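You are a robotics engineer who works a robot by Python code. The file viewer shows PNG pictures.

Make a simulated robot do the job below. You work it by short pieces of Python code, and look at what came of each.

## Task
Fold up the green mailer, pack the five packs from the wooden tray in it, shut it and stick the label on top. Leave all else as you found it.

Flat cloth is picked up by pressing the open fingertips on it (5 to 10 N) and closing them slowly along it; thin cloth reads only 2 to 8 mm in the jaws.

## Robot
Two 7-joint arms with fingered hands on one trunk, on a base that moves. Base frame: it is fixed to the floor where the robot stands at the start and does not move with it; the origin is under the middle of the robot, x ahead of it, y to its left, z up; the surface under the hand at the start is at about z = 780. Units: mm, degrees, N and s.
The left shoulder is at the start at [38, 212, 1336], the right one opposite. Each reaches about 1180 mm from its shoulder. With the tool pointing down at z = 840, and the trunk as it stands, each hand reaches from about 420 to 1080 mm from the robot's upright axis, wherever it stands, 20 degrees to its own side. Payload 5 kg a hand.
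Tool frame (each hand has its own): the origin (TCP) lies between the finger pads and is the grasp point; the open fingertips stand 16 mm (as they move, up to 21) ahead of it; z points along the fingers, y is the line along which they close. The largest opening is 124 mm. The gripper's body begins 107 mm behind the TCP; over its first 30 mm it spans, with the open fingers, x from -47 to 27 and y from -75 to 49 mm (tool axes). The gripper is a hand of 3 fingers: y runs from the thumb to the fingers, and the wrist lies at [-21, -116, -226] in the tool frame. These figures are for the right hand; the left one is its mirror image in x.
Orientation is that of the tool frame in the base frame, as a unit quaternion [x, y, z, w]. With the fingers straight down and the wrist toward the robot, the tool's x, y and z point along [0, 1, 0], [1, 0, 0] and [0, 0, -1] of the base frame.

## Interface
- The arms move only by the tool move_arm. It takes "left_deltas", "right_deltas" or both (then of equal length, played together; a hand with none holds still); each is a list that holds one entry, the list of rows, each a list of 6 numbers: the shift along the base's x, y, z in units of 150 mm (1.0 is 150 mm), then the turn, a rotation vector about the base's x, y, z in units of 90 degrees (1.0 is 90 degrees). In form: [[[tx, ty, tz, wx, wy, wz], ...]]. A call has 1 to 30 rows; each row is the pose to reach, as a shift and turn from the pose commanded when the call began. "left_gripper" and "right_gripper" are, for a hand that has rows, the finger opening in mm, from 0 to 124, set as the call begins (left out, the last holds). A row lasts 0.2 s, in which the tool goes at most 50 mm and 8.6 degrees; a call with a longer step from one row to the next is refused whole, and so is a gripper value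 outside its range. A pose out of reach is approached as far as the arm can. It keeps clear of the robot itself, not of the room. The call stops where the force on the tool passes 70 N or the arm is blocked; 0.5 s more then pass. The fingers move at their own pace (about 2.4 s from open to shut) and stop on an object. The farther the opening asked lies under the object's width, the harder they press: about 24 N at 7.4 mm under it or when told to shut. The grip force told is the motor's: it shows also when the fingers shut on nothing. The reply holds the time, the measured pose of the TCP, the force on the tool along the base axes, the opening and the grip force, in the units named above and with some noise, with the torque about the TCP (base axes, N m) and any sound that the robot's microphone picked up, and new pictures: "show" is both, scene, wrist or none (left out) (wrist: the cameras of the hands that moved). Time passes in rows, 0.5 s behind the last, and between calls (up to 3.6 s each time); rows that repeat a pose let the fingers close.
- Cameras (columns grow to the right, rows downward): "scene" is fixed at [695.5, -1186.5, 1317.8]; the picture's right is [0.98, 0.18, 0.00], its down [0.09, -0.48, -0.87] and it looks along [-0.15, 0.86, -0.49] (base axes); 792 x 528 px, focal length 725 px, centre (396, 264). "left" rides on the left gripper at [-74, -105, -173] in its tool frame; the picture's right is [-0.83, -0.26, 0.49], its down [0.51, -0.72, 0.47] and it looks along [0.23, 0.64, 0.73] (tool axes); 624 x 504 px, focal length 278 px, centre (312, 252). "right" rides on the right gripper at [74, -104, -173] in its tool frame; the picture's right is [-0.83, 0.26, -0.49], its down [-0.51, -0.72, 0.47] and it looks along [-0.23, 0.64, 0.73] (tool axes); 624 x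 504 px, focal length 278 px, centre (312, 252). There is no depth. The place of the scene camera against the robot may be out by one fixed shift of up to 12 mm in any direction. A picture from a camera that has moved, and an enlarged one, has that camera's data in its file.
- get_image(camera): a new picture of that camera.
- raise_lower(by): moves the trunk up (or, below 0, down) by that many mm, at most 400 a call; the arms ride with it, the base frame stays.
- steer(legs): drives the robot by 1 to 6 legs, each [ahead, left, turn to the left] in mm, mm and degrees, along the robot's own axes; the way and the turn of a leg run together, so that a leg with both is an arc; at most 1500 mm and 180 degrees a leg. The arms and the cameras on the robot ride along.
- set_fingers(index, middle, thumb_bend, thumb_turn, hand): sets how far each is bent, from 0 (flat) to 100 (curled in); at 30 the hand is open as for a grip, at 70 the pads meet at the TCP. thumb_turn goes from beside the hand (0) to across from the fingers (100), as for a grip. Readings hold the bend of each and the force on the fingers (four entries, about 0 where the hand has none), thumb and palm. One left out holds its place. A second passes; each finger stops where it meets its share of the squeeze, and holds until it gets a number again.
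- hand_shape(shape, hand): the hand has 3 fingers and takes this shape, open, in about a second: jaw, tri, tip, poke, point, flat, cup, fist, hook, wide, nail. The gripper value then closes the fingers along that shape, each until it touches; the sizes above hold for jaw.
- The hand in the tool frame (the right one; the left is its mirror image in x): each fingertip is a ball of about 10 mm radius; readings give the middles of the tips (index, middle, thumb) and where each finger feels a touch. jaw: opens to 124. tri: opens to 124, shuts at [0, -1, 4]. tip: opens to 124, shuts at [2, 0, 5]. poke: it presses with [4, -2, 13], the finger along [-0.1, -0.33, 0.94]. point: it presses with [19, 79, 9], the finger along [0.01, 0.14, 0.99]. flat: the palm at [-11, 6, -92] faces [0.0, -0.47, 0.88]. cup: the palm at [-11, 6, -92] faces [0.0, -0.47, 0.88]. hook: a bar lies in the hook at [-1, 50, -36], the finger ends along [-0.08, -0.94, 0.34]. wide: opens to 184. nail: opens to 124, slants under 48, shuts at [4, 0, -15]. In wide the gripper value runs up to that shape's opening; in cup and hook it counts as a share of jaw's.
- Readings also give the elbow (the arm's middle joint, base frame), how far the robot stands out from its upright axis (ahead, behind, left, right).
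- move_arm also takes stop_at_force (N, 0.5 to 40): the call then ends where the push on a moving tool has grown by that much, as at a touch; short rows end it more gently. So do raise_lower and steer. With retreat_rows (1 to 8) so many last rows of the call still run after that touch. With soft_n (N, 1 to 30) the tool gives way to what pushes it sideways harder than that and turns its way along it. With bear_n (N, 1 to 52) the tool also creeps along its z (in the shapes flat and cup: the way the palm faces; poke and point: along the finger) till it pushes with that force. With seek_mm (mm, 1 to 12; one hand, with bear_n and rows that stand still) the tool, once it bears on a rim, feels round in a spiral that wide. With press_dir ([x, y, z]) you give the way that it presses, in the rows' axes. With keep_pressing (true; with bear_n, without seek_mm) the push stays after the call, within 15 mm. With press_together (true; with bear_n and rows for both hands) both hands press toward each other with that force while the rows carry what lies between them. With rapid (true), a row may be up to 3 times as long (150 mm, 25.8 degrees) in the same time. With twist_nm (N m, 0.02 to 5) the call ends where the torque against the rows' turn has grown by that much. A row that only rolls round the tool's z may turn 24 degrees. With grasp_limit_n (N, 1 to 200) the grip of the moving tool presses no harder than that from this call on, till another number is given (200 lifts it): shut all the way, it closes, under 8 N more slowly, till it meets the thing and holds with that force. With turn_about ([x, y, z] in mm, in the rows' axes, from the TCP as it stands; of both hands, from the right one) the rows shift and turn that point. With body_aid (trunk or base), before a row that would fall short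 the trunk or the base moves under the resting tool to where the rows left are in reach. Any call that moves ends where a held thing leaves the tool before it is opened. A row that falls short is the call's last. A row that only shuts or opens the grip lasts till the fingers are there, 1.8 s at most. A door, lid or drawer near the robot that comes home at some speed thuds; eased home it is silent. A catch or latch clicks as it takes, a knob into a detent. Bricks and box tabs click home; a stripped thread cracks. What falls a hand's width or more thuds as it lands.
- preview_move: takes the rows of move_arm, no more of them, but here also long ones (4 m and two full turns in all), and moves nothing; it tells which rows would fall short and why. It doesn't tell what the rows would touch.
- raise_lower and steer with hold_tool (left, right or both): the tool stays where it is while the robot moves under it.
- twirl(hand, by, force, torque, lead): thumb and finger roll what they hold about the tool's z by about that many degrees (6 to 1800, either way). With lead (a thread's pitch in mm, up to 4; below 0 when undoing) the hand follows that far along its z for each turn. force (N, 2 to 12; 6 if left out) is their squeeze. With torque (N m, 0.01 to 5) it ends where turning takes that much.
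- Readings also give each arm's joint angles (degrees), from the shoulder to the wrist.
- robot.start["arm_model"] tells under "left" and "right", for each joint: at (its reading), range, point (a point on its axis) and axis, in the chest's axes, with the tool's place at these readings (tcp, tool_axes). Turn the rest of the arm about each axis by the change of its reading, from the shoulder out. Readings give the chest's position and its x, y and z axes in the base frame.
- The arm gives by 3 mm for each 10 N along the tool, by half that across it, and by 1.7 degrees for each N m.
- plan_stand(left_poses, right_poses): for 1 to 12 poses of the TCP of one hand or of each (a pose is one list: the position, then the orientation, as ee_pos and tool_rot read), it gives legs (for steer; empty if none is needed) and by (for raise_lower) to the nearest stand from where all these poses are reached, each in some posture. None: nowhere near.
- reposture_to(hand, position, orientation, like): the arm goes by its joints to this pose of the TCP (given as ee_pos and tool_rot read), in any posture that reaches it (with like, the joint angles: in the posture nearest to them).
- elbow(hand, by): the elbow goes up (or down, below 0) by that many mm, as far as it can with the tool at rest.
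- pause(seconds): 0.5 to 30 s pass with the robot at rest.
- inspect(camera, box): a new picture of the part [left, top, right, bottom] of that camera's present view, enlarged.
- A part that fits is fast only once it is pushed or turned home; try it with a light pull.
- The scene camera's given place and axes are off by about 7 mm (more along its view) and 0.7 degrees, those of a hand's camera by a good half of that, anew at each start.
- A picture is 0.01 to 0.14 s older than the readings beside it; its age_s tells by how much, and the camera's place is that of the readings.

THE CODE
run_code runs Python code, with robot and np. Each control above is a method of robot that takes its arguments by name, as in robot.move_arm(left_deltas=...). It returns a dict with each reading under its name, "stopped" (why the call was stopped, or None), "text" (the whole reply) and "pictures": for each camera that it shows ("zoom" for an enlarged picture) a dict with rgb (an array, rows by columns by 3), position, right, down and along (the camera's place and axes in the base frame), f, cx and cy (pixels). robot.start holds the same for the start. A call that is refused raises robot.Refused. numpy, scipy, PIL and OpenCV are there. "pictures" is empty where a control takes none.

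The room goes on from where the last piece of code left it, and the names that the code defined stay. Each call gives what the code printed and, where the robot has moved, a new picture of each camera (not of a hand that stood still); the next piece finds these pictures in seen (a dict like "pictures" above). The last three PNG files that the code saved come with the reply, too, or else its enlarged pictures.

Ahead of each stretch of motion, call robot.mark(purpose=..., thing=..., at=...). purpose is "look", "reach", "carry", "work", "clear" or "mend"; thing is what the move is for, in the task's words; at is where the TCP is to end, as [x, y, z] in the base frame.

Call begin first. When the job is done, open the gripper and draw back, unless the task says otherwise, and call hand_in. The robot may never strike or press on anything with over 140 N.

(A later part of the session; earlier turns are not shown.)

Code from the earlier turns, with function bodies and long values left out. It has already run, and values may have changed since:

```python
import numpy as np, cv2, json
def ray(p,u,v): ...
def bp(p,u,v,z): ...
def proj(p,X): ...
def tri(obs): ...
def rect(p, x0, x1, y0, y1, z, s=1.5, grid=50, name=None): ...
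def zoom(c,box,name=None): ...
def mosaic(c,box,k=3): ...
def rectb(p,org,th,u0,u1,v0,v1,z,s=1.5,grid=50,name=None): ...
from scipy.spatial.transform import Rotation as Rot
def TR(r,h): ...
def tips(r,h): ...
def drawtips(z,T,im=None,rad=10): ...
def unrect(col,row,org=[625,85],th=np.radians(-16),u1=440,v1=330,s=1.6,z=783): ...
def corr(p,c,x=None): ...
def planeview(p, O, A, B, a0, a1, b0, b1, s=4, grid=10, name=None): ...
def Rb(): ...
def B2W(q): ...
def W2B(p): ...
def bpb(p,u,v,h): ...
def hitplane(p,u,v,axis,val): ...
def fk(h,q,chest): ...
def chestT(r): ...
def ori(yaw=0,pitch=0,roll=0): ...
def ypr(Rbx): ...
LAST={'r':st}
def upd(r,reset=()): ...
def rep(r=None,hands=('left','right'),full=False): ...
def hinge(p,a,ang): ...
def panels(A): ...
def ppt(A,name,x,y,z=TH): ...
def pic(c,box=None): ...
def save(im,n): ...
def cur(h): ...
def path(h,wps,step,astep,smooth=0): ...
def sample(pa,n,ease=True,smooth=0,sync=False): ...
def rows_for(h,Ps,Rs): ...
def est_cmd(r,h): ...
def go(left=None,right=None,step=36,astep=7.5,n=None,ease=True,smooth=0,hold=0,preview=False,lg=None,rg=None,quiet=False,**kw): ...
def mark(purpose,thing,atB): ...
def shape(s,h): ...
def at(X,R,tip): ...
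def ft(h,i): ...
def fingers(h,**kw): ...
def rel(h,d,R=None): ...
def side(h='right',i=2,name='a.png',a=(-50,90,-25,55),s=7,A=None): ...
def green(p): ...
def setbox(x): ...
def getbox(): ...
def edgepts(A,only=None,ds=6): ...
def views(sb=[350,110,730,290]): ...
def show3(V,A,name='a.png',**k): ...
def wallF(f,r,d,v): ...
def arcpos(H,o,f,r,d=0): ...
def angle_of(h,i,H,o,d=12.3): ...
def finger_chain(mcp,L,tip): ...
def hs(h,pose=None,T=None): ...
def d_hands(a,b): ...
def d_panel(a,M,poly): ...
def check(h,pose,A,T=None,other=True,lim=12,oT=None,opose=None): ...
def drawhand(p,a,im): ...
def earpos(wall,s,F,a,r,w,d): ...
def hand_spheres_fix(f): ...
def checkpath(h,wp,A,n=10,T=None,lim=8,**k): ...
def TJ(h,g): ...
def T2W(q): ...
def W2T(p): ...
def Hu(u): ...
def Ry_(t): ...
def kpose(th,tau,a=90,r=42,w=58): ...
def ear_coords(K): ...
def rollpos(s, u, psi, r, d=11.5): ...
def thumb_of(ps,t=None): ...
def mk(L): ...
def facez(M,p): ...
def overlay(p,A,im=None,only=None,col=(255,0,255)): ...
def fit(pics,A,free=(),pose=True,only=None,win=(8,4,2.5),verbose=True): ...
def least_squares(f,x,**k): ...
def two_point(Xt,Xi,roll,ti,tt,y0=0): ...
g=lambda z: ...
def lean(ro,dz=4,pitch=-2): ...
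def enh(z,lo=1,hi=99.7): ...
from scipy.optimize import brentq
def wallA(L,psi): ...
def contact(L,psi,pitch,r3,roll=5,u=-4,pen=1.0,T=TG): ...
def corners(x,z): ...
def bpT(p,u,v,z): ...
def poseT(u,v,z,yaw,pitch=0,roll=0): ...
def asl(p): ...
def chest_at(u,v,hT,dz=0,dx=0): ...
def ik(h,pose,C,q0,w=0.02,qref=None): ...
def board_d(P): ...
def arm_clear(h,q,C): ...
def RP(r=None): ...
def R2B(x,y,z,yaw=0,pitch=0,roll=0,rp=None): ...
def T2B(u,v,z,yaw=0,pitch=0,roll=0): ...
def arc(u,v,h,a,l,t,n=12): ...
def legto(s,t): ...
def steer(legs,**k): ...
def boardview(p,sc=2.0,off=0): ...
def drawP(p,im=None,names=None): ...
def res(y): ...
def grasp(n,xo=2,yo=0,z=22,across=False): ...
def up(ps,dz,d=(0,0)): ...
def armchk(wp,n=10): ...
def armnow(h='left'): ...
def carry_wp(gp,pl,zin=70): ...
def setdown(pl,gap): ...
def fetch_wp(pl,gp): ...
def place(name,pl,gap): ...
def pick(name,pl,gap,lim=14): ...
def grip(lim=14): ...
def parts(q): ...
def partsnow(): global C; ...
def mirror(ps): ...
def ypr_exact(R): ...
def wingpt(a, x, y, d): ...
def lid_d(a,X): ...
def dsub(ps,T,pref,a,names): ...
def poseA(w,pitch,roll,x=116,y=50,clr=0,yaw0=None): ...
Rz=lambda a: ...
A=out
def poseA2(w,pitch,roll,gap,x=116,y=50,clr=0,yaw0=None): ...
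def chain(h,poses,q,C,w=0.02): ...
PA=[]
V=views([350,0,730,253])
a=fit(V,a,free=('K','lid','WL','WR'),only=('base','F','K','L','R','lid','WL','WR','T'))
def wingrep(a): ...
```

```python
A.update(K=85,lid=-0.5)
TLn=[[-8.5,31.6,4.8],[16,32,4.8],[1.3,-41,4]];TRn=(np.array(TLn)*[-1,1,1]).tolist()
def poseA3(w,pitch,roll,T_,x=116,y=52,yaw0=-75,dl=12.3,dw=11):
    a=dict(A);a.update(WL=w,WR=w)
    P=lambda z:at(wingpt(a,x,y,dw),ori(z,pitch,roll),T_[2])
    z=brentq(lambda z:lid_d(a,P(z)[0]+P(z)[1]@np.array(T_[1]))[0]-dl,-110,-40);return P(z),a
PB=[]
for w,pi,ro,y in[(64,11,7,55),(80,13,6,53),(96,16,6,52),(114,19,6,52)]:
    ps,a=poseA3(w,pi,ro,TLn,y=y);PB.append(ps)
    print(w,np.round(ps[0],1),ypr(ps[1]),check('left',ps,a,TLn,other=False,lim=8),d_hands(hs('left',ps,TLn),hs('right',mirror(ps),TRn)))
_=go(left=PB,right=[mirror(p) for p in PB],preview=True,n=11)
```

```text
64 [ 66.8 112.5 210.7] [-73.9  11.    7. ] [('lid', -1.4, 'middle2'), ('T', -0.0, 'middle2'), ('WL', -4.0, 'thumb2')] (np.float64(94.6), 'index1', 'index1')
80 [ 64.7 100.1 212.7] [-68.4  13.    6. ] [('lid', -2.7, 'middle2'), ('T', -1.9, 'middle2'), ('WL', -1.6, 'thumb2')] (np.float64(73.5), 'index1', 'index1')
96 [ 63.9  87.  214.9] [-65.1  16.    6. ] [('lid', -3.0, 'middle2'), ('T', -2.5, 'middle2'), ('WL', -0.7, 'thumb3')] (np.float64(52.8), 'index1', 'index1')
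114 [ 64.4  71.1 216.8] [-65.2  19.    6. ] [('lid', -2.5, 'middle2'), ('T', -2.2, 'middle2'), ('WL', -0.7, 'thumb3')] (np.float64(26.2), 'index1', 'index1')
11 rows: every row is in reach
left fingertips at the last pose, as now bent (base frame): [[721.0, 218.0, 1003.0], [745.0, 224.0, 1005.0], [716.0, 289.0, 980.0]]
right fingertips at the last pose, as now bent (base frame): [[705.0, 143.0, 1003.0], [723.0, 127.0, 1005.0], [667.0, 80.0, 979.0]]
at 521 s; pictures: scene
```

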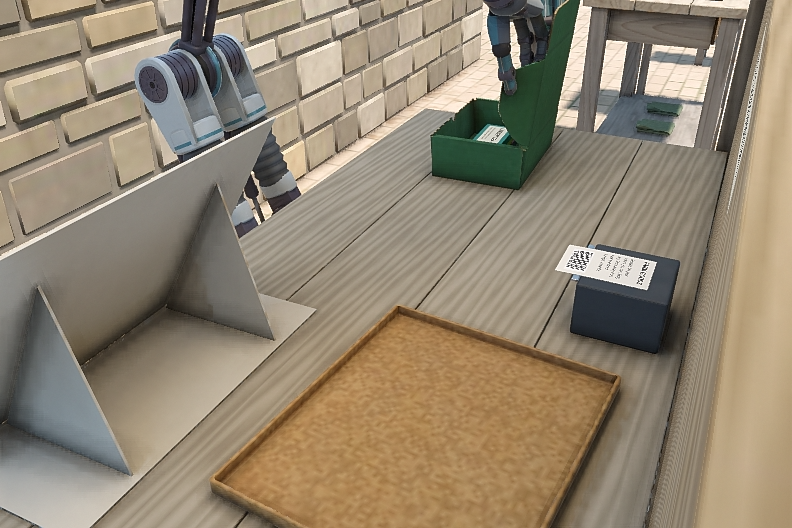

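```python
PB=[(p[0]+[-2.5,0,0],p[1]) for p in PB]
mark('work','lid wings of the green mailer',PB[-1][0])
r=go(left=PB,right=[mirror(p) for p in PB],n=10)
V=views([350,0,730,253]);a=dict(A);a.update(WL=112,WR=112)
b0=getbox()
a=fit(V,a,free=('lid','WL','WR'),only=('base','F','K','L','R','lid','WL','WR','T'))
show3(V,a);wingrep(a)
```

```text
t 523.1 stopped: None []
left B [ 61.4  70.6 215.9] ypr [-65.3  18.8   5.9] F [0.1 2.2 0.3] gap 46.4 ff [0.1, 0.0, 0.0, 0.1, 1.4, 0.0] bend [55.0, 55.0, 55.0, 100.0]
   tips [[67.4, 38.5, 220.8], [89.1, 48.0, 223.3], [49.3, 98.4, 202.5]] elb [-291.  585.  415.] q [77.8, 53.3, -74.5, 111.0, 76.5, -32.8, -12.5]
right B [ 61.5 -71.3 217.1] ypr [65.3 18.9 -6. ] F [ 0.2 -2.  -0.8] gap 46.3 ff [0.0, 0.1, 0.1, 0.1, 1.5, 0.0] bend [55.0, 55.0, 54.0, 100.0]
   tips [[68.1, -38.0, 222.0], [90.2, -49.1, 225.2], [48.8, -99.8, 203.9]] elb [-246. -532.  634.] q [-56.9, 133.5, 46.6, 109.9, 142.6, -1.8, -59.3]
TEXT: ["left joints allow a turn about the tool's z of: [180.0, -120.0]", "right joints allow a turn about the tool's z of: [30.0, -100.0]"]
box [643.17 196.92 -12.78] {'lid': -1.6, 'WL': 122.7, 'WR': 118.0} n [330, 135, 123] med 0.72
left thumb on wing x,y,d [117.7  55.  -13.3] finger [ 16.6 143.   47.9] [[-8.5, 31.6, 4.7], [15.3, 32.8, 4.9], [0.3, -33.0, 3.0]]
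right thumb on wing x,y,d [118.9  56.8 -10.7] finger [ 16.2 144.9 -49.2] [[8.5, 32.8, 5.2], [-16.4, 33.1, 4.5], [-0.1, -33.8, 2.4]]
at 523 s; pictures: scene, right, left, a.png, b.png
```

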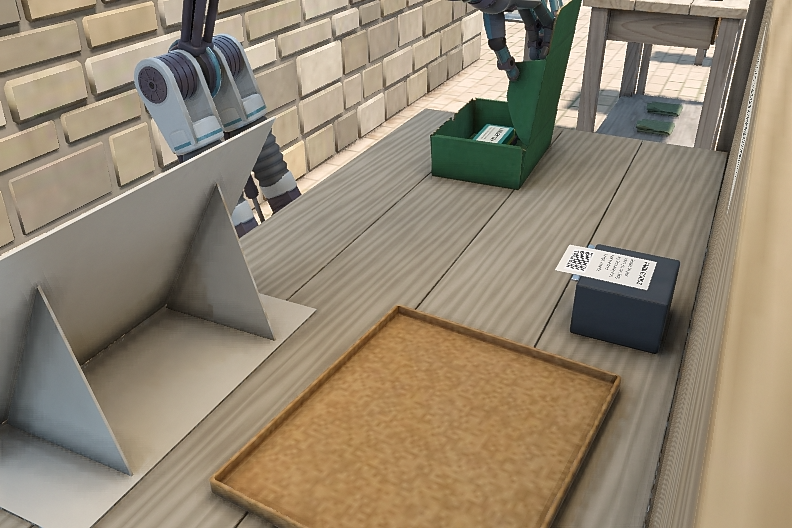

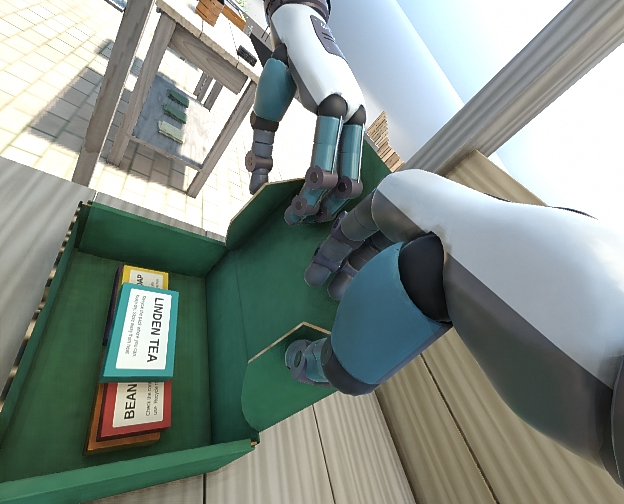

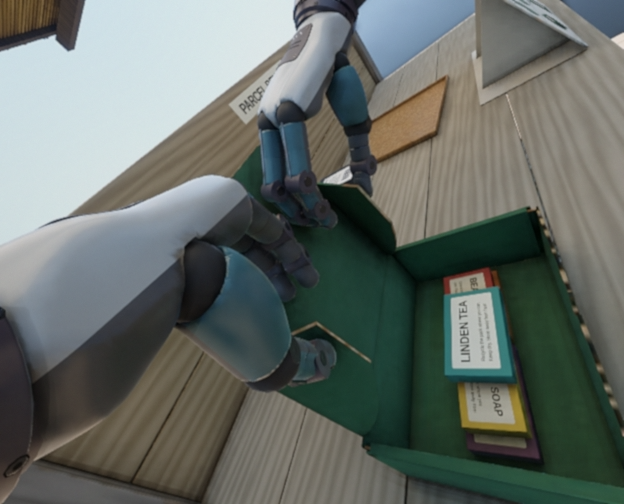

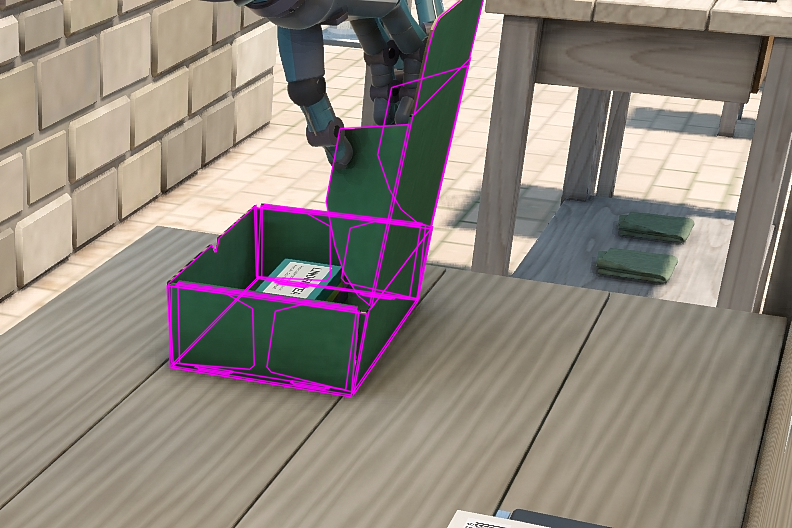

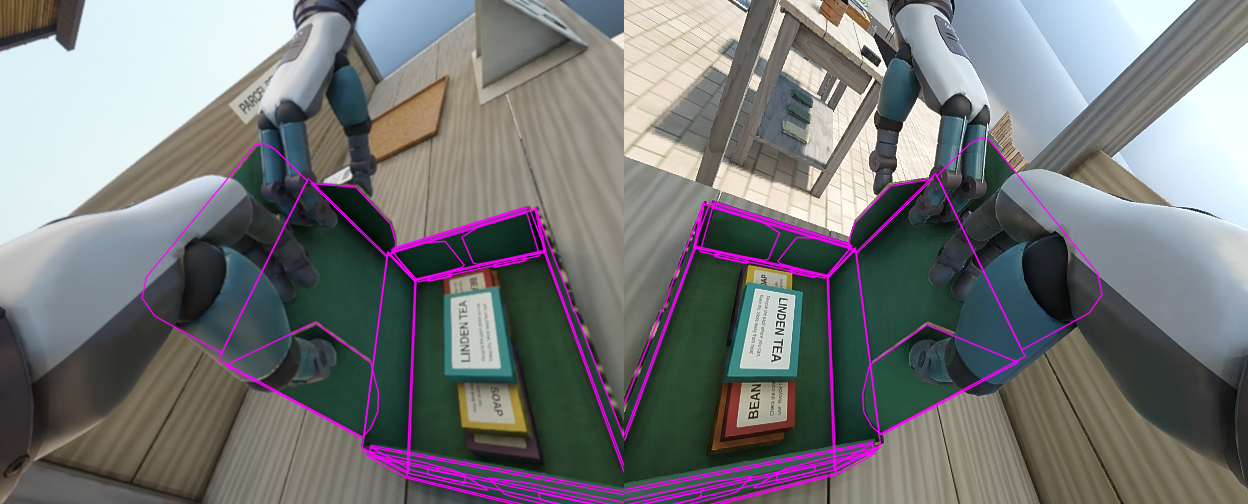

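```python
A.update(lid=-1.0)
def lidframe(a):
    # returns origin (on the lid hinge) and rotation of the lid relative to an upright lid
    M=panels(a)['lid'][0];o=(M@np.array([162.5,0,1.2,1]))[:3];phi=180-a['K']-a['lid']
    return o,Rot.from_euler('y',phi-90,degrees=True).as_matrix(),phi
def poseC(a,gap,pitch,roll,x=116,y=45,dl=12.5,dw=11,follow=1.0,phi0=96):
    T_=TJ('left',gap);o,Rl_,phi=lidframe(a);Rf_=Rot.from_euler('y',(phi0-90)+(phi-phi0)*follow,degrees=True).as_matrix()
    P=lambda z:at(wingpt(a,x,y,dw),Rf_@ori(z,pitch,roll),T_[2])
    def f(z):
        p_,R_=P(z);return max(lid_d(a,p_+R_@np.array(T_[i]))[0] for i in(0,1))+dl
    z=brentq(f,-80,5);return P(z),z,T_
res_=[]
a=dict(A);a.update(WL=97,WR=97,T=50)
for gap in(56,66,80):
  for pi in(10,20,30):
    for ro in(-30,-20,-10,0):
        try: ps,z,T_=poseC(a,gap,pi,ro)
        except Exception as e: continue
        S,N=hs('left',ps,T_);m=np.array([not n.endswith('3') for n in N]);sub=(S[m],[n for n,k in zip(N,m) if k])
        ds=[]
        for t_ in(42,58):
            a2=dict(a);a2['T']=t_;ds.append(d_panel((S,N),*panels(a2)['T'])[:2])
        dl_=d_panel(sub,*panels(a)['lid'])[:2];dw_=d_panel(sub,*panels(a)['WL'])[:2]
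        fx=[np.round(lid_d(a,ps[0]+ps[1]@np.array(T_[i]))).tolist() for i in(0,1)]
        print(gap,pi,ro,round(z),np.round(ps[0]),min(ds),dl_,dw_,fx,d_hands((S,N),hs('right',mirror(ps),TJ('right',gap)))[0])
```

```text
56 10 -30 -31 [ 90. 105. 205.] (np.float64(19.9), 'index2') (np.float64(15.1), 'index2') (np.float64(6.9), 'thumb2') [[-12.0, 131.0, 77.0], [-25.0, 119.0, 94.0]] 129.0
56 10 -20 -31 [ 90. 104. 206.] (np.float64(16.2), 'thumb1') (np.float64(13.8), 'index2') (np.float64(4.2), 'thumb2') [[-12.0, 130.0, 77.0], [-26.0, 122.0, 96.0]] 124.2
56 10 -10 -32 [ 89. 104. 206.] (np.float64(6.9), 'thumb1') (np.float64(12.5), 'index2') (np.float64(1.4), 'thumb2') [[-12.0, 129.0, 76.0], [-26.0, 124.0, 96.0]] 119.2
56 10 0 -32 [ 89. 103. 206.] (np.float64(-0.3), 'thumb1') (np.float64(11.2), 'index2') (np.float64(-1.6), 'thumb2') [[-13.0, 127.0, 76.0], [-25.0, 127.0, 97.0]] 104.4
56 20 -30 -27 [ 90. 108. 211.] (np.float64(11.5), 'index3') (np.float64(12.7), 'index2') (np.float64(9.0), 'thumb2') [[-13.0, 144.0, 84.0], [-26.0, 133.0, 101.0]] 146.8
56 20 -20 -27 [ 90. 108. 212.] (np.float64(11.2), 'index3') (np.float64(11.5), 'index2') (np.float64(6.3), 'thumb2') [[-12.0, 143.0, 83.0], [-25.0, 135.0, 102.0]] 140.8
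56 20 -10 -28 [ 89. 107. 212.] (np.float64(10.2), 'index2') (np.float64(9.9), 'index2') (np.float64(3.4), 'thumb2') [[-12.0, 141.0, 82.0], [-25.0, 137.0, 102.0]] 134.7
56 20 0 -29 [ 89. 106. 212.] (np.float64(5.1), 'palm') (np.float64(8.1), 'index2') (np.float64(0.4), 'thumb2') [[-12.0, 140.0, 81.0], [-24.0, 140.0, 102.0]] 124.5
56 30 -30 -17 [ 89. 115. 217.] (np.float64(4.7), 'index3') (np.float64(11.9), 'index2') (np.float64(10.2), 'thumb2') [[-12.0, 156.0, 96.0], [-25.0, 145.0, 114.0]] 171.7
56 30 -20 -18 [ 89. 114. 218.] (np.float64(4.7), 'index3') (np.float64(10.7), 'index2') (np.float64(7.3), 'thumb2') [[-12.0, 154.0, 94.0], [-24.0, 147.0, 115.0]] 168.1
56 30 -10 -20 [ 89. 112. 218.] (np.float64(4.8), 'index3') (np.float64(9.4), 'index2') (np.float64(4.3), 'thumb2') [[-12.0, 153.0, 92.0], [-23.0, 149.0, 114.0]] 160.6
56 30 0 -21 [ 88. 111. 218.] (np.float64(5.1), 'index3') (np.float64(8.1), 'index2') (np.float64(1.2), 'thumb2') [[-12.0, 152.0, 91.0], [-21.0, 152.0, 114.0]] 152.0
66 10 -30 -40 [ 91.  97. 206.] (np.float64(18.3), 'index2') (np.float64(14.2), 'index2') (np.float64(5.6), 'thumb2') [[-12.0, 133.0, 63.0], [-28.0, 121.0, 77.0]] 97.0
66 10 -20 -40 [ 90.  97. 206.] (np.float64(12.9), 'thumb1') (np.float64(12.6), 'index2') (np.float64(3.3), 'thumb2') [[-13.0, 132.0, 62.0], [-28.0, 124.0, 79.0]] 92.7
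66 10 -10 -40 [ 90.  96. 206.] (np.float64(4.7), 'thumb1') (np.float64(10.9), 'index2') (np.float64(0.8), 'thumb2') [[-12.0, 130.0, 62.0], [-29.0, 126.0, 80.0]] 88.1
66 10 0 -40 [ 90.  96. 207.] (np.float64(-2.3), 'thumb1') (np.float64(8.3), 'index2') (np.float64(-1.7), 'thumb2') [[-12.0, 129.0, 61.0], [-28.0, 129.0, 80.0]] 75.7
66 20 -30 -37 [ 91. 100. 213.] (np.float64(9.3), 'index3') (np.float64(12.1), 'index2') (np.float64(8.2), 'thumb2') [[-13.0, 147.0, 69.0], [-28.0, 136.0, 83.0]] 114.3
66 20 -20 -37 [ 91. 100. 213.] (np.float64(8.9), 'index3') (np.float64(10.4), 'index2') (np.float64(6.0), 'thumb2') [[-12.0, 146.0, 68.0], [-29.0, 138.0, 85.0]] 109.1
66 20 -10 -37 [ 90.  99. 214.] (np.float64(8.4), 'index3') (np.float64(8.7), 'index2') (np.float64(3.4), 'thumb2') [[-12.0, 145.0, 67.0], [-28.0, 141.0, 85.0]] 103.6
66 20 0 -38 [ 90.  99. 214.] (np.float64(6.0), 'palm') (np.float64(6.4), 'index2') (np.float64(0.8), 'thumb2') [[-12.0, 143.0, 66.0], [-27.0, 143.0, 86.0]] 97.4
66 30 -30 -30 [ 91. 106. 220.] (np.float64(2.5), 'index3') (np.float64(14.5), 'index2') (np.float64(10.5), 'thumb2') [[-13.0, 161.0, 79.0], [-28.0, 150.0, 94.0]] 138.1
66 30 -20 -31 [ 90. 105. 220.] (np.float64(3.0), 'index3') (np.float64(12.9), 'index2') (np.float64(8.0), 'thumb2') [[-12.0, 159.0, 78.0], [-28.0, 152.0, 95.0]] 134.3
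66 30 -10 -31 [ 90. 104. 220.] (np.float64(3.3), 'index3') (np.float64(11.2), 'index2') (np.float64(5.4), 'thumb2') [[-13.0, 158.0, 77.0], [-27.0, 154.0, 96.0]] 127.6
66 30 0 -32 [ 89. 104. 220.] (np.float64(2.9), 'index3') (np.float64(9.3), 'index2') (np.float64(2.5), 'thumb2') [[-12.0, 157.0, 75.0], [-26.0, 157.0, 96.0]] 120.8
80 10 -30 -48 [ 91.  87. 207.] (np.float64(13.9), 'thumb1') (np.float64(13.0), 'index2') (np.float64(3.7), 'thumb2') [[-13.0, 136.0, 45.0], [-30.0, 124.0, 57.0]] 60.3
80 10 -20 -48 [ 91.  87. 207.] (np.float64(8.1), 'thumb1') (np.float64(11.0), 'index2') (np.float64(1.8), 'thumb2') [[-13.0, 134.0, 44.0], [-31.0, 126.0, 58.0]] 56.4
80 10 -10 -48 [ 91.  87. 208.] (np.float64(0.9), 'thumb1') (np.float64(8.9), 'index2') (np.float64(-0.3), 'thumb2') [[-13.0, 133.0, 44.0], [-31.0, 129.0, 59.0]] 52.1
80 10 0 -49 [ 90.  86. 208.] (np.float64(-5.9), 'thumb1') (np.float64(5.2), 'index2') (np.float64(-2.5), 'thumb2') [[-12.0, 131.0, 44.0], [-31.0, 131.0, 60.0]] 44.1
80 20 -30 -46 [ 92.  91. 215.] (np.float64(6.4), 'index3') (np.float64(11.9), 'index2') (np.float64(6.9), 'thumb2') [[-13.0, 152.0, 51.0], [-31.0, 141.0, 62.0]] 78.2
80 20 -20 -46 [ 92.  91. 216.] (np.float64(6.3), 'index3') (np.float64(9.7), 'index2') (np.float64(5.0), 'thumb2') [[-13.0, 151.0, 50.0], [-31.0, 143.0, 64.0]] 73.5
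80 20 -10 -46 [ 91.  90. 216.] (np.float64(5.6), 'index3') (np.float64(7.4), 'index2') (np.float64(2.9), 'thumb2') [[-12.0, 149.0, 49.0], [-31.0, 145.0, 65.0]] 68.6
80 20 0 -46 [ 90.  89. 216.] (np.float64(4.6), 'index3') (np.float64(5.1), 'index2') (np.float64(0.6), 'thumb2') [[-12.0, 148.0, 49.0], [-30.0, 148.0, 66.0]] 63.4
80 30 -30 -41 [ 92.  96. 223.] (np.float64(1.8), 'index3') (np.float64(19.1), 'index2') (np.float64(9.9), 'thumb2') [[-12.0, 168.0, 61.0], [-31.0, 157.0, 73.0]] 101.8
80 30 -20 -41 [ 92.  96. 223.] (np.float64(1.7), 'index3') (np.float64(17.4), 'index2') (np.float64(7.9), 'thumb2') [[-12.0, 166.0, 60.0], [-31.0, 159.0, 74.0]] 99.1
80 30 -10 -42 [ 91.  95. 223.] (np.float64(1.6), 'index3') (np.float64(15.5), 'index2') (np.float64(5.6), 'thumb2') [[-13.0, 165.0, 59.0], [-30.0, 161.0, 75.0]] 93.1
80 30 0 -42 [ 91.  95. 224.] (np.float64(1.7), 'index3') (np.float64(13.4), 'index2') (np.float64(3.1), 'thumb2') [[-12.0, 164.0, 58.0], [-29.0, 164.0, 76.0]] 86.9
at 523 s; pictures: none, as the robot has not moved
```

```python
a=dict(A);a.update(WL=97,WR=97,T=50)
pC,zC,TC_=poseC(a,60,15,-22);print(np.round(pC[0]),ypr(pC[1]))
rel_=[(PB[2][0]+[0,2,8],PB[2][1]),(PB[1][0]+[-1,3,18],PB[1][1]),(PB[0][0]+[-3,6,33],PB[0][1])]
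aB=dict(A);aB.update(WL=60,WR=60,T=0)
def tuckpt(a,y,v,d=0):
    # point y from the tuck's hinge, d off its outer side
    return (panels(a)['T'][0]@np.array([327+y,v,1.2-d,1]))[:3]
VB=40
gB=at(tuckpt(aB,52,VB),ori(0,-5,0),[0,0,4]);print(np.round(gB[0],1))
wpL=rel_+[(np.array([52,122,290.]),ori(-58,8,4)),(np.array([55,95,340.]),ori(-33,3,2)),(np.array([100,55,350.]),ori(-8,-3,0)),(gB[0]+[4,0,40],gB[1]),gB]
waitR=mirror((pC[0]+[0,80,35],pC[1]))
wpR=[mirror(p) for p in rel_]+[mirror((np.array([55,172,268.]),ori(-62,12,-4))),mirror((np.array([75,195,258.]),ori(-45,14,-14))),waitR]
print('L');checkpath('left',wpL,aB,n=40,lim=10,other=False)
print('R');checkpath('right',wpR,aB,n=30,lim=10,other=False)
print(d_hands(hs('left',gB),hs('right',waitR)))
_=go(left=wpL,right=wpR,preview=True,smooth=.5,n=20)
r=LAST['r'];C=chestT(r)
for o_ in chain('right',wpR+[mirror(pC)],np.array(r['right_joint angles']),C):print(o_)
for o_ in chain('left',wpL+[pC],np.array(r['left_joint angles']),C):print(o_)
```

```text
[ 90. 103. 209.] [-32.9  10.  -25.4]
[113.8  40.  298.7]
L
0 [ 62.  82. 221.] [('lid', 1.2, 'middle2'), ('T', 1.2, 'middle2')]
1 [ 61.  92. 225.] [('lid', 2.7, 'middle2'), ('T', 2.5, 'middle2')]
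2 [ 61. 100. 229.] [('lid', 4.6, 'middle2'), ('T', 3.8, 'middle2'), ('WL', 5.5, 'thumb3')]
3 [ 61. 107. 234.] [('lid', 7.0, 'middle3'), ('T', 5.5, 'middle2'), ('WL', -1.2, 'thumb3')]
4 [ 61. 113. 239.] [('lid', 9.7, 'middle3'), ('T', 7.5, 'middle2'), ('WL', -1.6, 'thumb3')]
5 [ 61. 119. 245.] [('T', 9.2, 'middle2'), ('WL', 4.9, 'thumb3')]
6 [ 60. 119. 252.] [('T', 9.5, 'middle2')]
7 [ 58. 120. 259.] [('T', 9.8, 'middle2')]
13 [ 52. 118. 298.] [('T', 9.6, 'middle2')]
14 [ 53. 115. 303.] [('T', 8.7, 'middle2')]
15 [ 53. 112. 308.] [('T', 8.3, 'middle2')]
16 [ 53. 110. 313.] [('T', 9.1, 'middle2')]
R
0 [ 62. -80. 220.] [('lid', 0.3, 'middle2'), ('T', 0.3, 'middle2')]
1 [ 61. -90. 223.] [('lid', 1.3, 'middle2'), ('T', 1.2, 'middle2')]
2 [ 61. -96. 227.] [('lid', 2.9, 'middle2'), ('T', 2.2, 'middle2'), ('WR', 8.7, 'thumb3')]
3 [  61. -103.  230.] [('lid', 4.6, 'middle3'), ('T', 3.3, 'middle2'), ('WR', 2.4, 'thumb3')]
4 [  61. -108.  235.] [('lid', 6.9, 'middle3'), ('T', 5.0, 'middle2'), ('WR', -2.1, 'thumb3')]
5 [  61. -114.  240.] [('lid', 9.0, 'middle3'), ('T', 6.7, 'middle2'), ('WR', -0.8, 'thumb3')]
6 [  61. -119.  244.] [('T', 8.3, 'middle2'), ('WR', 4.6, 'thumb3')]
7 [  60. -127.  248.] [('T', 8.1, 'middle2')]
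8 [  59. -135.  251.] [('T', 7.9, 'middle2')]
9 [  59. -142.  254.] [('T', 7.8, 'middle2')]
10 [  58. -150.  258.] [('T', 7.2, 'middle2')]
11 [  57. -157.  261.] [('T', 8.4, 'middle2')]
(np.float64(166.5), 'index3', 'index2')
20 rows: every row is in reach
left fingertips at the last pose, as now bent (base frame): [[791.0, 195.0, 1072.0], [797.0, 218.0, 1072.0], [730.0, 218.0, 1080.0]]
right fingertips at the last pose, as now bent (base frame): [[717.0, 18.0, 1030.0], [727.0, -2.0, 1019.0], [658.0, -12.0, 1016.0]]
([-53, 134, 43, 110, 143, -4, -58], np.float64(0.0))
([-52, 134, 43, 108, 143, -10, -59], np.float64(0.0))
([-52, 132, 46, 107, 142, -18, -64], np.float64(0.0))
([-49, 126, 45, 105, 148, -24, -58], np.float64(0.0))
([-51, 124, 44, 103, 154, -19, -51], np.float64(0.0))
([-54, 127, 44, 100, 161, -18, -42], np.float64(0.0))
([-58, 134, 46, 101, 161, -9, -40], np.float64(0.0))
([79, 55, -75, 112, 77, -36, -12], np.float64(0.0))
([81, 55, -74, 110, 84, -40, -19], np.float64(0.0))
([82, 55, -73, 109, 91, -45, -29], np.float64(0.0))
([85, 56, -71, 115, 76, -51, 0], np.float64(0.0))
([90, 50, -70, 119, 60, -70, 36], np.float64(0.0))
([94, 38, -72, 110, 55, -87, 60], np.float64(0.0))
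([94, 34, -73, 105, 53, -91, 67], np.float64(0.0))
([92, 34, -74, 106, 50, -89, 68], np.float64(0.0))
([68, 51, -61, 103, 82, -42, 14], np.float64(0.0))
at 523 s; pictures: scene
```

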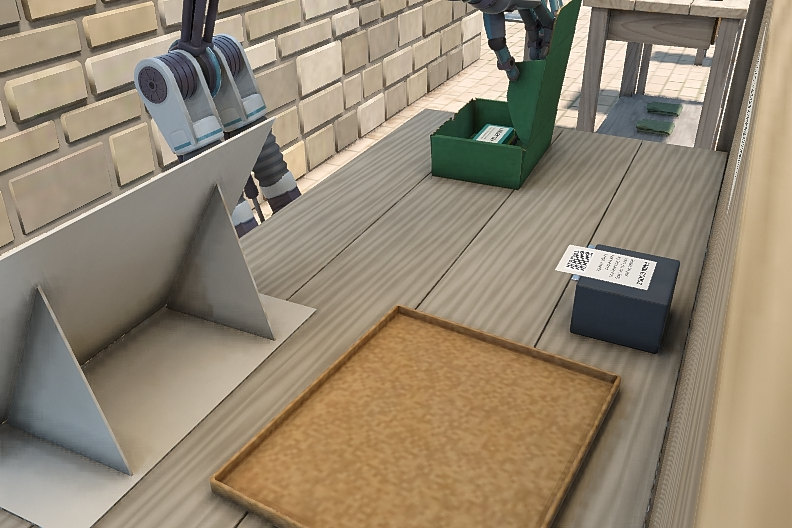

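```python
qR=np.array(LAST['r']['right_joint angles'])
print('C path, odd branch')
for ro in(-22,-12):
    seq=[]
    for phi in(96,80,65,50,35):
        a=dict(A);a.update(WL=97,WR=97,T=50,lid=180-85-phi)
        seq.append(mirror(poseC(a,60,15,ro)[0]))
    for o_ in chain('right',seq,qR,C):print(ro,o_)
print('label')
for dz in(0,-100):
    C2=C.copy();C2[2,3]+=dz
    for yw in(0,-20):
        ps=T2B(232,-426,72,yw,58,0)
        for nm,q0 in(('odd',qR),('normal',np.array([50,30,-10,70,40,-60,0.]))):
            q,e=ik('right',(B2W(ps[0]),Rb()@ps[1]),C2,q0);print(dz,yw,nm,np.round(q),round(e,1),arm_clear('right',q,C2))
print('place')
for nm,q0 in(('odd',qR),('normal',np.array([50,30,-10,70,40,-60,0.]))):
    q,e=ik('right',(B2W(np.array([-45,-20,100.])),Rb()@ori(0,65,0)),C,q0);print(nm,np.round(q),round(e,1))
J_=fk('right',qR,C)[2];print(np.round(W2B(J_)),np.linalg.norm(J_[3]-J_[1]),np.linalg.norm(J_[5]-J_[3]))
```

```text
C path, odd branch
-22 ([-58, 134, 46, 101, 161, -9, -40], np.float64(0.0))
-22 ([-63, 126, 49, 112, 140, 7, -36], np.float64(0.0))
-22 ([-63, 125, 41, 118, 121, 27, -32], np.float64(0.0))
-22 ([-63, 132, 28, 120, 111, 51, -35], np.float64(0.0))
-22 ([-63, 144, 15, 118, 108, 75, -40], np.float64(15.9))
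-12 ([-49, 140, 34, 106, 161, 2, -39], np.float64(0.0))
-12 ([-53, 134, 35, 117, 151, 21, -46], np.float64(0.0))
-12 ([-60, 129, 37, 123, 137, 38, -51], np.float64(0.0))
-12 ([-63, 136, 26, 123, 122, 63, -49], np.float64(0.0))
-12 ([-63, 144, 16, 122, 115, 78, -50], np.float64(30.3))
label
0 0 odd [-63. 144.   7.  84. 146.  63.  -4.] 61.4 (np.float64(76.12355010408689), array([-203., -444.,  594.]))
0 0 normal [ 31.  33. -11.  72.  34.  12.   1.] 0.0 (np.float64(73.7634234009042), array([-456., -425.,  173.]))
0 -20 odd [-63. 144.  11.  88. 161.  66. -13.] 69.3 (np.float64(105.9087655681376), array([-202., -442.,  595.]))
0 -20 normal [ 32.   4.  20.  76.  20.   2. -22.] 0.0 (np.float64(197.37704575238786), array([-431., -216.,  108.]))
-100 0 odd [-63. 142.  10.  84. 143.  73.  -4.] 0.1 (np.float64(61.29194667825918), array([-213., -458.,  492.]))
-100 0 normal [30. 33. -3. 84. 37. -2. -4.] 0.0 (np.float64(74.41854201573238), array([-463., -427.,   71.]))
-100 -20 odd [-63. 140.  19.  89. 161.  76. -21.] 15.3 (np.float64(97.74290654748083), array([-217., -464.,  493.]))
-100 -20 normal [ 35.   1.  23.  88.  10. -11. -16.] 0.0 (np.float64(204.5105559893898), array([-415., -193.,   12.]))
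place
odd [-63. 144.  26. 132. 146.  79. -43.] 145.3
normal [ -8. -10. -13. 113.  17.  12. -32.] 0.0
[[-579. -111.  556.]
 [-581. -195.  556.]
 [-488. -301.  585.]
 [-247. -531.  634.]
 [-153. -450.  558.]
 [ -17. -237.  395.]
 [   7. -198.  364.]] 479.7547510851782 443.0353029160224
at 523 s; pictures: none, as the robot has not moved
```

```python
for gap in(60,72):
  for ro in(-22,):
    for fo in(0.45,0.6,0.75):
        seq=[];inf=[]
        try:
            for phi in(96,80,65,50,35):
                a=dict(A);a.update(WL=97,WR=97,T=50,lid=180-85-phi)
                ps,z,T_=poseC(a,gap,15,ro,follow=fo);seq.append(mirror(ps))
                S,N=hs('left',ps,T_);m=np.array([not n.endswith('3') for n in N]);sub=(S[m],[n for n,k in zip(N,m) if k])
                inf.append((round(z),ypr(ps[1]).tolist(),d_panel((S,N),*panels(a)['T'])[0],d_panel(sub,*panels(a)['lid'])[0],[np.round(lid_d(a,ps[0]+ps[1]@np.array(T_[i]))).tolist() for i in(0,1)]))
        except Exception as e: print(gap,ro,fo,'fail at',phi);continue
        print(gap,ro,fo)
        for o_,i_ in zip(chain('right',seq,qR,C),inf):print('   ',o_[0],float(o_[1]),i_[0],i_[1],float(i_[2]),float(i_[3]),i_[4])
```

```text
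60 -22 0.45
    [-58, 134, 46, 101, 161, -9, -40] 0.0 -34 [-32.9, 10.0, -25.4] 14.1 12.5 [[-12.0, 138.0, 73.0], [-27.0, 129.0, 91.0]]
    [-62, 128, 49, 108, 156, -4, -46] 0.0 -37 [-36.9, 16.0, -21.3] 20.4 14.8 [[-13.0, 129.0, 70.0], [-26.0, 118.0, 87.0]]
    [-63, 127, 47, 112, 108, 5, -6] 0.2 -38 [-39.7, 21.2, -16.8] 19.1 16.8 [[-13.0, 121.0, 69.0], [-25.0, 108.0, 85.0]]
    [-63, 128, 40, 115, 114, 17, -19] 0.0 -38 [-41.7, 26.3, -11.9] 18.3 17.2 [[-13.0, 112.0, 69.0], [-23.0, 98.0, 85.0]]
    [-63, 131, 33, 117, 114, 31, -24] 0.0 -37 [-42.7, 31.6, -7.1] 18.1 14.1 [[-13.0, 103.0, 70.0], [-20.0, 87.0, 87.0]]
60 -22 0.6
    [-58, 134, 46, 101, 161, -9, -40] 0.0 -34 [-32.9, 10.0, -25.4] 14.1 12.5 [[-12.0, 138.0, 73.0], [-27.0, 129.0, 91.0]]
    [-63, 128, 50, 109, 154, -1, -46] 0.0 -36 [-36.6, 17.9, -19.8] 18.5 14.2 [[-13.0, 131.0, 71.0], [-27.0, 121.0, 88.0]]
    [-63, 126, 46, 114, 119, 10, -21] 0.1 -37 [-40.3, 24.8, -13.6] 19.8 15.7 [[-13.0, 125.0, 69.0], [-26.0, 113.0, 86.0]]
    [-63, 127, 39, 117, 114, 24, -25] 0.0 -38 [-44.4, 31.3, -6.5] 19.0 17.1 [[-13.0, 119.0, 69.0], [-25.0, 106.0, 85.0]]
    [-63, 133, 29, 118, 110, 41, -29] 0.0 -38 [-48.9, 37.5, 1.4] 18.4 17.6 [[-12.0, 113.0, 69.0], [-23.0, 99.0, 85.0]]
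60 -22 0.75
    [-58, 134, 46, 101, 161, -9, -40] 0.0 -34 [-32.9, 10.0, -25.4] 14.1 12.5 [[-12.0, 138.0, 73.0], [-27.0, 129.0, 91.0]]
    [-63, 127, 50, 110, 141, 2, -35] 0.1 -35 [-36.3, 19.9, -18.3] 16.9 13.6 [[-13.0, 134.0, 72.0], [-27.0, 124.0, 89.0]]
    [-63, 125, 44, 116, 121, 16, -27] 0.0 -36 [-40.7, 28.5, -10.4] 19.5 14.6 [[-12.0, 130.0, 70.0], [-26.0, 119.0, 87.0]]
    [-63, 128, 36, 119, 113, 32, -30] 0.0 -37 [-46.7, 36.5, -0.9] 20.0 15.5 [[-12.0, 126.0, 70.0], [-26.0, 114.0, 86.0]]
    [-63, 136, 24, 118, 109, 54, -34] 0.0 -38 [-54.7, 43.4, 10.7] 19.4 16.4 [[-13.0, 123.0, 69.0], [-25.0, 110.0, 85.0]]
72 -22 0.45
    [-63, 134, 52, 96, 161, -20, -46] 0.4 -43 [-41.8, 10.6, -26.1] 12.2 11.2 [[-13.0, 141.0, 57.0], [-30.0, 132.0, 72.0]]
    [-63, 130, 51, 104, 161, -13, -55] 3.6 -45 [-45.7, 15.8, -21.1] 16.4 13.6 [[-12.0, 132.0, 54.0], [-29.0, 121.0, 68.0]]
    [-63, 128, 50, 110, 161, -6, -63] 10.9 -47 [-48.8, 20.3, -15.8] 15.4 15.7 [[-13.0, 124.0, 53.0], [-27.0, 110.0, 66.0]]
    [-56, 135, 32, 112, 86, 19, 9] 0.1 -47 [-51.4, 24.6, -10.1] 14.8 11.8 [[-13.0, 116.0, 52.0], [-25.0, 100.0, 66.0]]
    [-60, 134, 31, 114, 98, 26, -11] 0.0 -47 [-53.5, 28.9, -4.3] 14.8 9.4 [[-13.0, 107.0, 53.0], [-23.0, 90.0, 67.0]]
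72 -22 0.6
    [-63, 134, 52, 96, 161, -20, -46] 0.4 -43 [-41.8, 10.6, -26.1] 12.2 11.2 [[-13.0, 141.0, 57.0], [-30.0, 132.0, 72.0]]
    [-63, 130, 52, 105, 161, -11, -57] 4.2 -45 [-45.6, 17.5, -19.3] 16.3 13.0 [[-12.0, 134.0, 55.0], [-29.0, 124.0, 69.0]]
    [-63, 127, 50, 112, 161, -2, -66] 14.3 -46 [-49.5, 23.5, -12.1] 15.9 14.5 [[-13.0, 129.0, 53.0], [-28.0, 116.0, 67.0]]
    [-63, 128, 41, 114, 95, 16, -10] 0.1 -47 [-53.8, 28.9, -4.1] 15.2 15.3 [[-12.0, 123.0, 53.0], [-27.0, 109.0, 66.0]]
    [-63, 131, 33, 116, 102, 30, -25] 0.0 -47 [-58.8, 33.8, 4.8] 14.8 12.2 [[-13.0, 117.0, 52.0], [-25.0, 101.0, 66.0]]
72 -22 0.75
    [-63, 134, 52, 96, 161, -20, -46] 0.4 -43 [-41.8, 10.6, -26.1] 12.2 11.2 [[-13.0, 141.0, 57.0], [-30.0, 132.0, 72.0]]
    [-63, 129, 52, 106, 161, -8, -58] 5.2 -44 [-45.4, 19.3, -17.6] 14.6 12.3 [[-12.0, 137.0, 55.0], [-29.0, 127.0, 70.0]]
    [-58, 130, 39, 113, 90, 14, 3] 0.1 -45 [-50.1, 26.7, -8.4] 16.6 13.3 [[-13.0, 133.0, 54.0], [-29.0, 122.0, 69.0]]
    [-61, 129, 36, 117, 103, 25, -23] 0.0 -46 [-56.2, 33.2, 2.2] 16.0 14.3 [[-12.0, 129.0, 53.0], [-28.0, 117.0, 67.0]]
    [-63, 133, 29, 117, 103, 41, -35] 0.0 -47 [-63.9, 38.5, 14.5] 15.6 15.3 [[-12.0, 126.0, 53.0], [-28.0, 112.0, 67.0]]
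at 523 s; pictures: none, as the robot has not moved
```

```python
def Wp(ps): return (B2W(ps[0]),Rb()@ps[1])
def jpath(h,qa,qb,C,n=15):
    P_=[];Wr=[];El=[]
    for s in np.linspace(0,1,n):
        p,R,J=fk(h,qa+(qb-qa)*s,C);P_.append(W2B(p));Wr.append(W2B(J[5]));El.append(W2B(J[3]))
    P_=np.array(P_);d=P_[-1]-P_[0];t=np.clip((P_-P_[0])@d/max(d@d,1),0,1)
    return P_,np.linalg.norm(P_-P_[0]-t[:,None]*d,axis=1).max(),np.array(Wr),np.array(El)
qn=np.array([40,40,-30,100,60,-50,0.])
for S1 in[((40,-200,300),62),((-60,-300,300),50),((-130,-380,290),40),((-200,-420,260),30)]:
    p1=(np.array(S1[0],float),ori(S1[1],10,0));qa=qR
    for s in np.linspace(0,1,6):
        pp=(wpR[3][0]*(1-s)+p1[0]*s,ori(62*(1-s)+S1[1]*s,10,0));qa,e1=ik('right',Wp(pp),C,qa)
    for S2 in[((70,-230,290),33),((-60,-300,290),33),((-150,-380,280),33)]:
        p2=(np.array(S2[0],float),ori(S2[1],10,15));qb,e2=ik('right',Wp(p2),C,qn)
        P_,dev,Wr,El=jpath('right',qa,qb,C)
        print(S1,S2,np.round(qa),round(e1),np.round(qb),'dev',round(dev),'mid',np.round(P_[7]),'zmin',round(P_[:,2].min()))
```

```text
((40, -200, 300), 62) ((70, -230, 290), 33) [-39. 125.  37. 110. 143. -23. -53.] 0 [ 50.  50. -23. 108.  77. -67.   1.] dev 246 mid [ -25. -456.  311.] zmin 265
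((40, -200, 300), 62) ((-60, -300, 290), 33) [-39. 125.  37. 110. 143. -23. -53.] 0 [ 23.  62.   0. 122.  86. -64.  -2.] dev 92 mid [ -55. -384.  325.] zmin 289
((40, -200, 300), 62) ((-150, -380, 280), 33) [-39. 125.  37. 110. 143. -23. -53.] 0 [  7.  46.  30. 125.  88. -84. -13.] dev 79 mid [ -88. -386.  343.] zmin 280
((-60, -300, 300), 50) ((70, -230, 290), 33) [ -9. 115.   4. 123. 135. -16. -46.] 0 [ 50.  50. -23. 108.  77. -67.   1.] dev 71 mid [ -39. -367.  290.] zmin 273
((-60, -300, 300), 50) ((-60, -300, 290), 33) [ -9. 115.   4. 123. 135. -16. -46.] 0 [ 23.  62.   0. 122.  86. -64.  -2.] dev 37 mid [ -87. -324.  306.] zmin 290
((-60, -300, 300), 50) ((-150, -380, 280), 33) [ -9. 115.   4. 123. 135. -16. -46.] 0 [  7.  46.  30. 125.  88. -84. -13.] dev 39 mid [-112. -318.  325.] zmin 280
((-130, -380, 290), 40) ((70, -230, 290), 33) [ 20. 115. -30. 129. 141. -12. -52.] 0 [ 50.  50. -23. 108.  77. -67.   1.] dev 13 mid [ -55. -318.  279.] zmin 277
((-130, -380, 290), 40) ((-60, -300, 290), 33) [ 20. 115. -30. 129. 141. -12. -52.] 0 [ 23.  62.   0. 122.  86. -64.  -2.] dev 44 mid [-110. -290.  293.] zmin 289
((-130, -380, 290), 40) ((-150, -380, 280), 33) [ 20. 115. -30. 129. 141. -12. -52.] 0 [  7.  46.  30. 125.  88. -84. -13.] dev 118 mid [-129. -265.  316.] zmin 280
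((-200, -420, 260), 30) ((70, -230, 290), 33) [ 36. 118. -54. 135. 140.  -4. -55.] 0 [ 50.  50. -23. 108.  77. -67.   1.] dev 35 mid [ -75. -295.  260.] zmin 256
((-200, -420, 260), 30) ((-60, -300, 290), 33) [ 36. 118. -54. 135. 140.  -4. -55.] 0 [ 23.  62.   0. 122.  86. -64.  -2.] dev 70 mid [-133. -272.  274.] zmin 259
((-200, -420, 260), 30) ((-150, -380, 280), 33) [ 36. 118. -54. 135. 140.  -4. -55.] 0 [  7.  46.  30. 125.  88. -84. -13.] dev 149 mid [-149. -233.  300.] zmin 260
at 523 s; pictures: none, as the robot has not moved
```

```python
S1=(np.array([-60,-300,310.]),ori(50,10,0))
wpR=[mirror(p) for p in rel_]+[mirror((np.array([48,165,272.]),ori(-66,11,3))),S1]
checkpath('right',wpR,aB,n=30,lim=5,other=False)
mark('reach','tuck flap of the green mailer',gB[0])
r=go(left=wpL,right=wpR,smooth=.4,n=20)
V=views([350,0,730,253]);a=dict(A);a.update(WL=62,WR=62)
a=fit(V,a,free=('lid','WL','WR','T'),only=('base','F','K','L','R','lid','WL','WR','T'))
show3(V,a)
```

```text
0 [ 62. -81. 220.] [('lid', 0.3, 'middle2'), ('T', 0.3, 'middle2')]
1 [ 61. -90. 223.] [('lid', 1.4, 'middle2'), ('T', 1.2, 'middle2')]
2 [ 61. -96. 227.] [('lid', 3.0, 'middle2'), ('T', 2.3, 'middle2')]
3 [  61. -103.  231.] [('lid', 4.7, 'middle3'), ('T', 3.4, 'middle2'), ('WR', 2.1, 'thumb3')]
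4 [  61. -109.  235.] [('WR', -2.3, 'thumb3')]
5 [  61. -114.  240.] [('WR', -0.4, 'thumb3')]
t 527.7 stopped: None []
left B [114.1  40.8 298.8] ypr [-0.1 -5.1 -0. ] F [-0.1 -0.2 -1. ] gap 45.6 ff [0.0, 0.0, 0.1, 0.1, 0.1, 0.0] bend [55.0, 55.0, 55.0, 100.0]
   tips [[145.2, 32.3, 291.3], [146.4, 56.1, 291.0], [79.7, 41.3, 297.7]] elb [-164.  461.  477.] q [94.3, 34.6, -77.7, 105.6, 52.2, -86.6, 69.3]
right B [ -58.8 -300.7  310.3] ypr [50.2 10.1  0.1] F [-0.4 -0.5  0.2] gap 45.4 ff [0.0, 0.0, 0.1, 0.1, 0.1, 0.0] bend [55.0, 55.0, 55.0, 100.0]
   tips [[-44.1, -269.7, 310.9], [-24.9, -285.5, 311.6], [-79.1, -325.7, 300.1]] elb [-482. -635.  708.] q [-8.5, 111.8, 6.8, 123.2, 128.5, -19.9, -39.4]
TEXT: ["left joints allow a turn about the tool's z of: [220.0, -120.0]", "right joints allow a turn about the tool's z of: [40.0, -170.0]"]
box [643.98 196.78 -12.95] {'lid': -1.7, 'WL': 60.7, 'WR': 57.6, 'T': 2.4} n [331, 98, 197] med 0.74
at 528 s; pictures: scene, right, left, a.png, b.png
```

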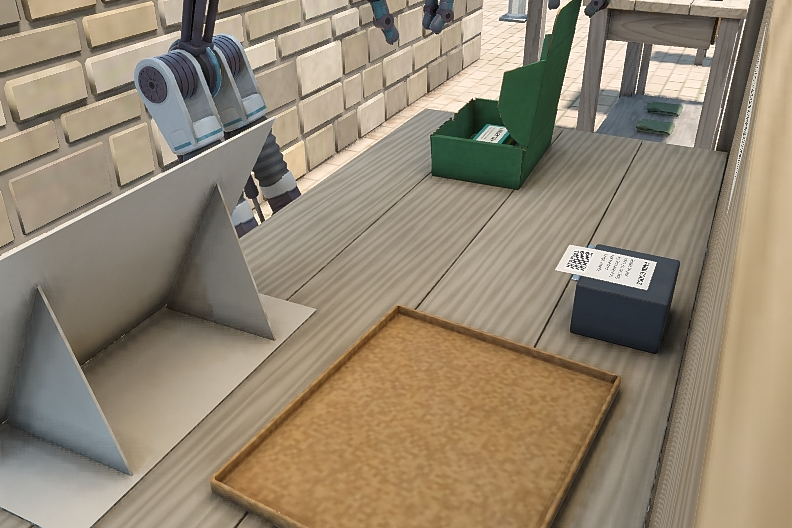

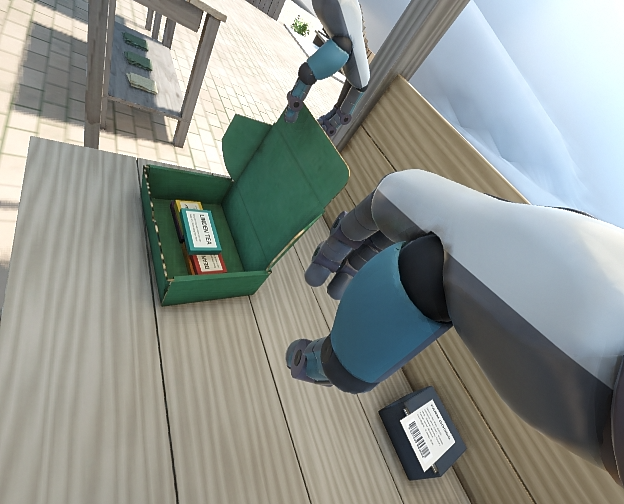

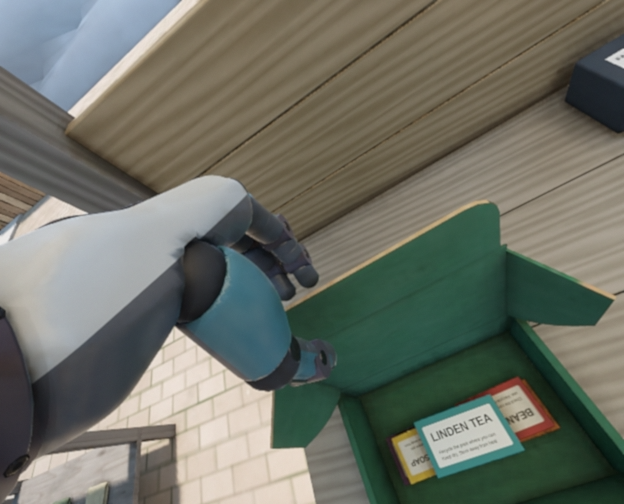

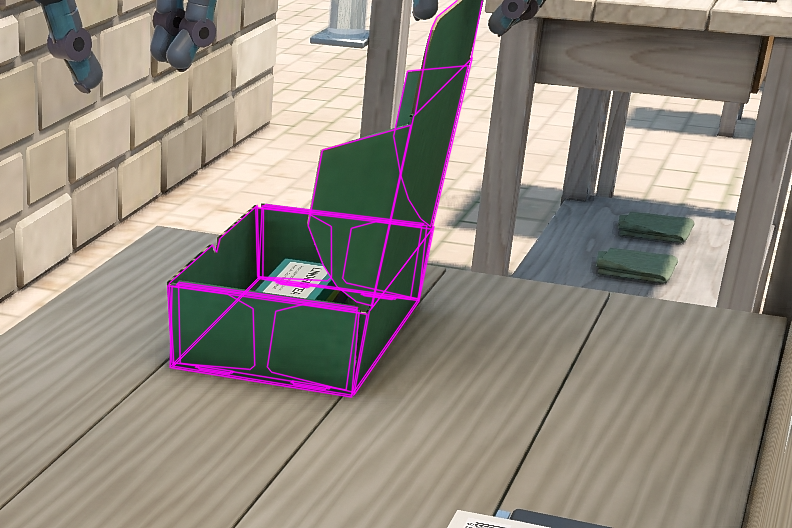

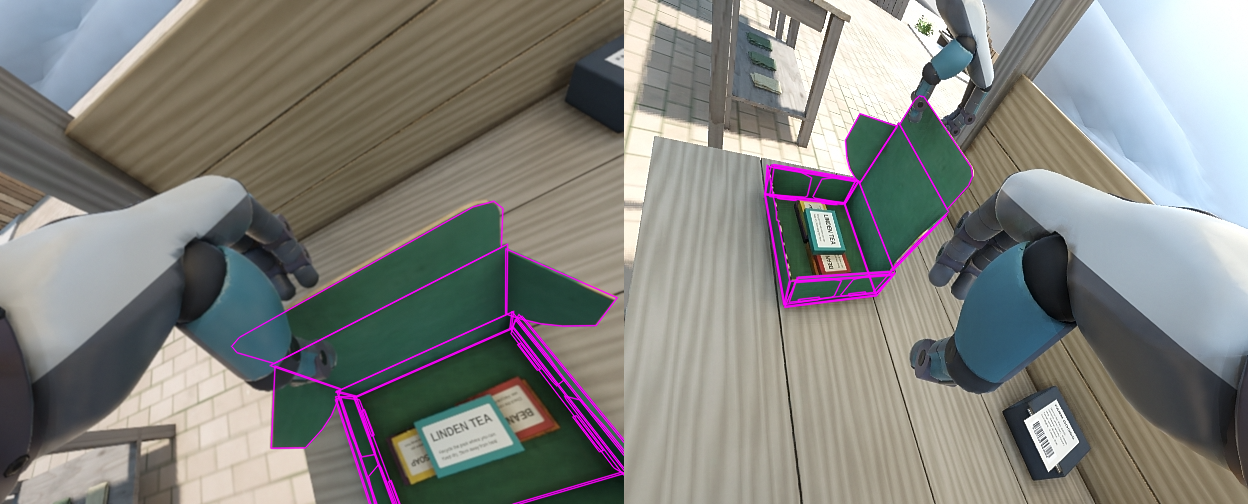

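```python
A.update(lid=a['lid'],WL=a['WL'],WR=a['WR'],T=a['T'])
LB1=pic('right',[360,375,500,488]);LB0=pic('scene',[535,225,695,332])
save(LB1['rgb'],'a.png');save(LB0['rgb'],'b.png')
r=LAST['r'];C=chestT(r);qR=np.array(r['right_joint angles'])
S2=(np.array([-10,-275,295.]),ori(35,10,12))
for qs in([40,45,-20,112,80,-65,0.],[45,60,-35,115,90,-50,0.]):
    qb,e=ik('right',Wp(S2),C,np.array(qs));P_,dev,Wr,El=jpath('right',qR,qb,C)
    print(np.round(qb),round(e,1),round(dev),np.round(P_[::2]).tolist(),np.round(El[-1]))
```

```text
[ 36.  58. -11. 118.  81. -67.  -1.] 0.0 46 [[-59.0, -301.0, 311.0], [-66.0, -325.0, 316.0], [-70.0, -341.0, 314.0], [-69.0, -347.0, 308.0], [-63.0, -343.0, 300.0], [-51.0, -329.0, 294.0], [-32.0, -307.0, 291.0], [-10.0, -275.0, 295.0]] [-464. -599.  323.]
[ 48.  71. -31. 118.  88. -52.   1.] 0.0 55 [[-59.0, -301.0, 311.0], [-64.0, -331.0, 316.0], [-67.0, -349.0, 314.0], [-66.0, -356.0, 308.0], [-60.0, -350.0, 301.0], [-48.0, -334.0, 294.0], [-31.0, -309.0, 292.0], [-10.0, -275.0, 295.0]] [-470. -644.  422.]
at 528 s; pictures: a.png, b.png
```

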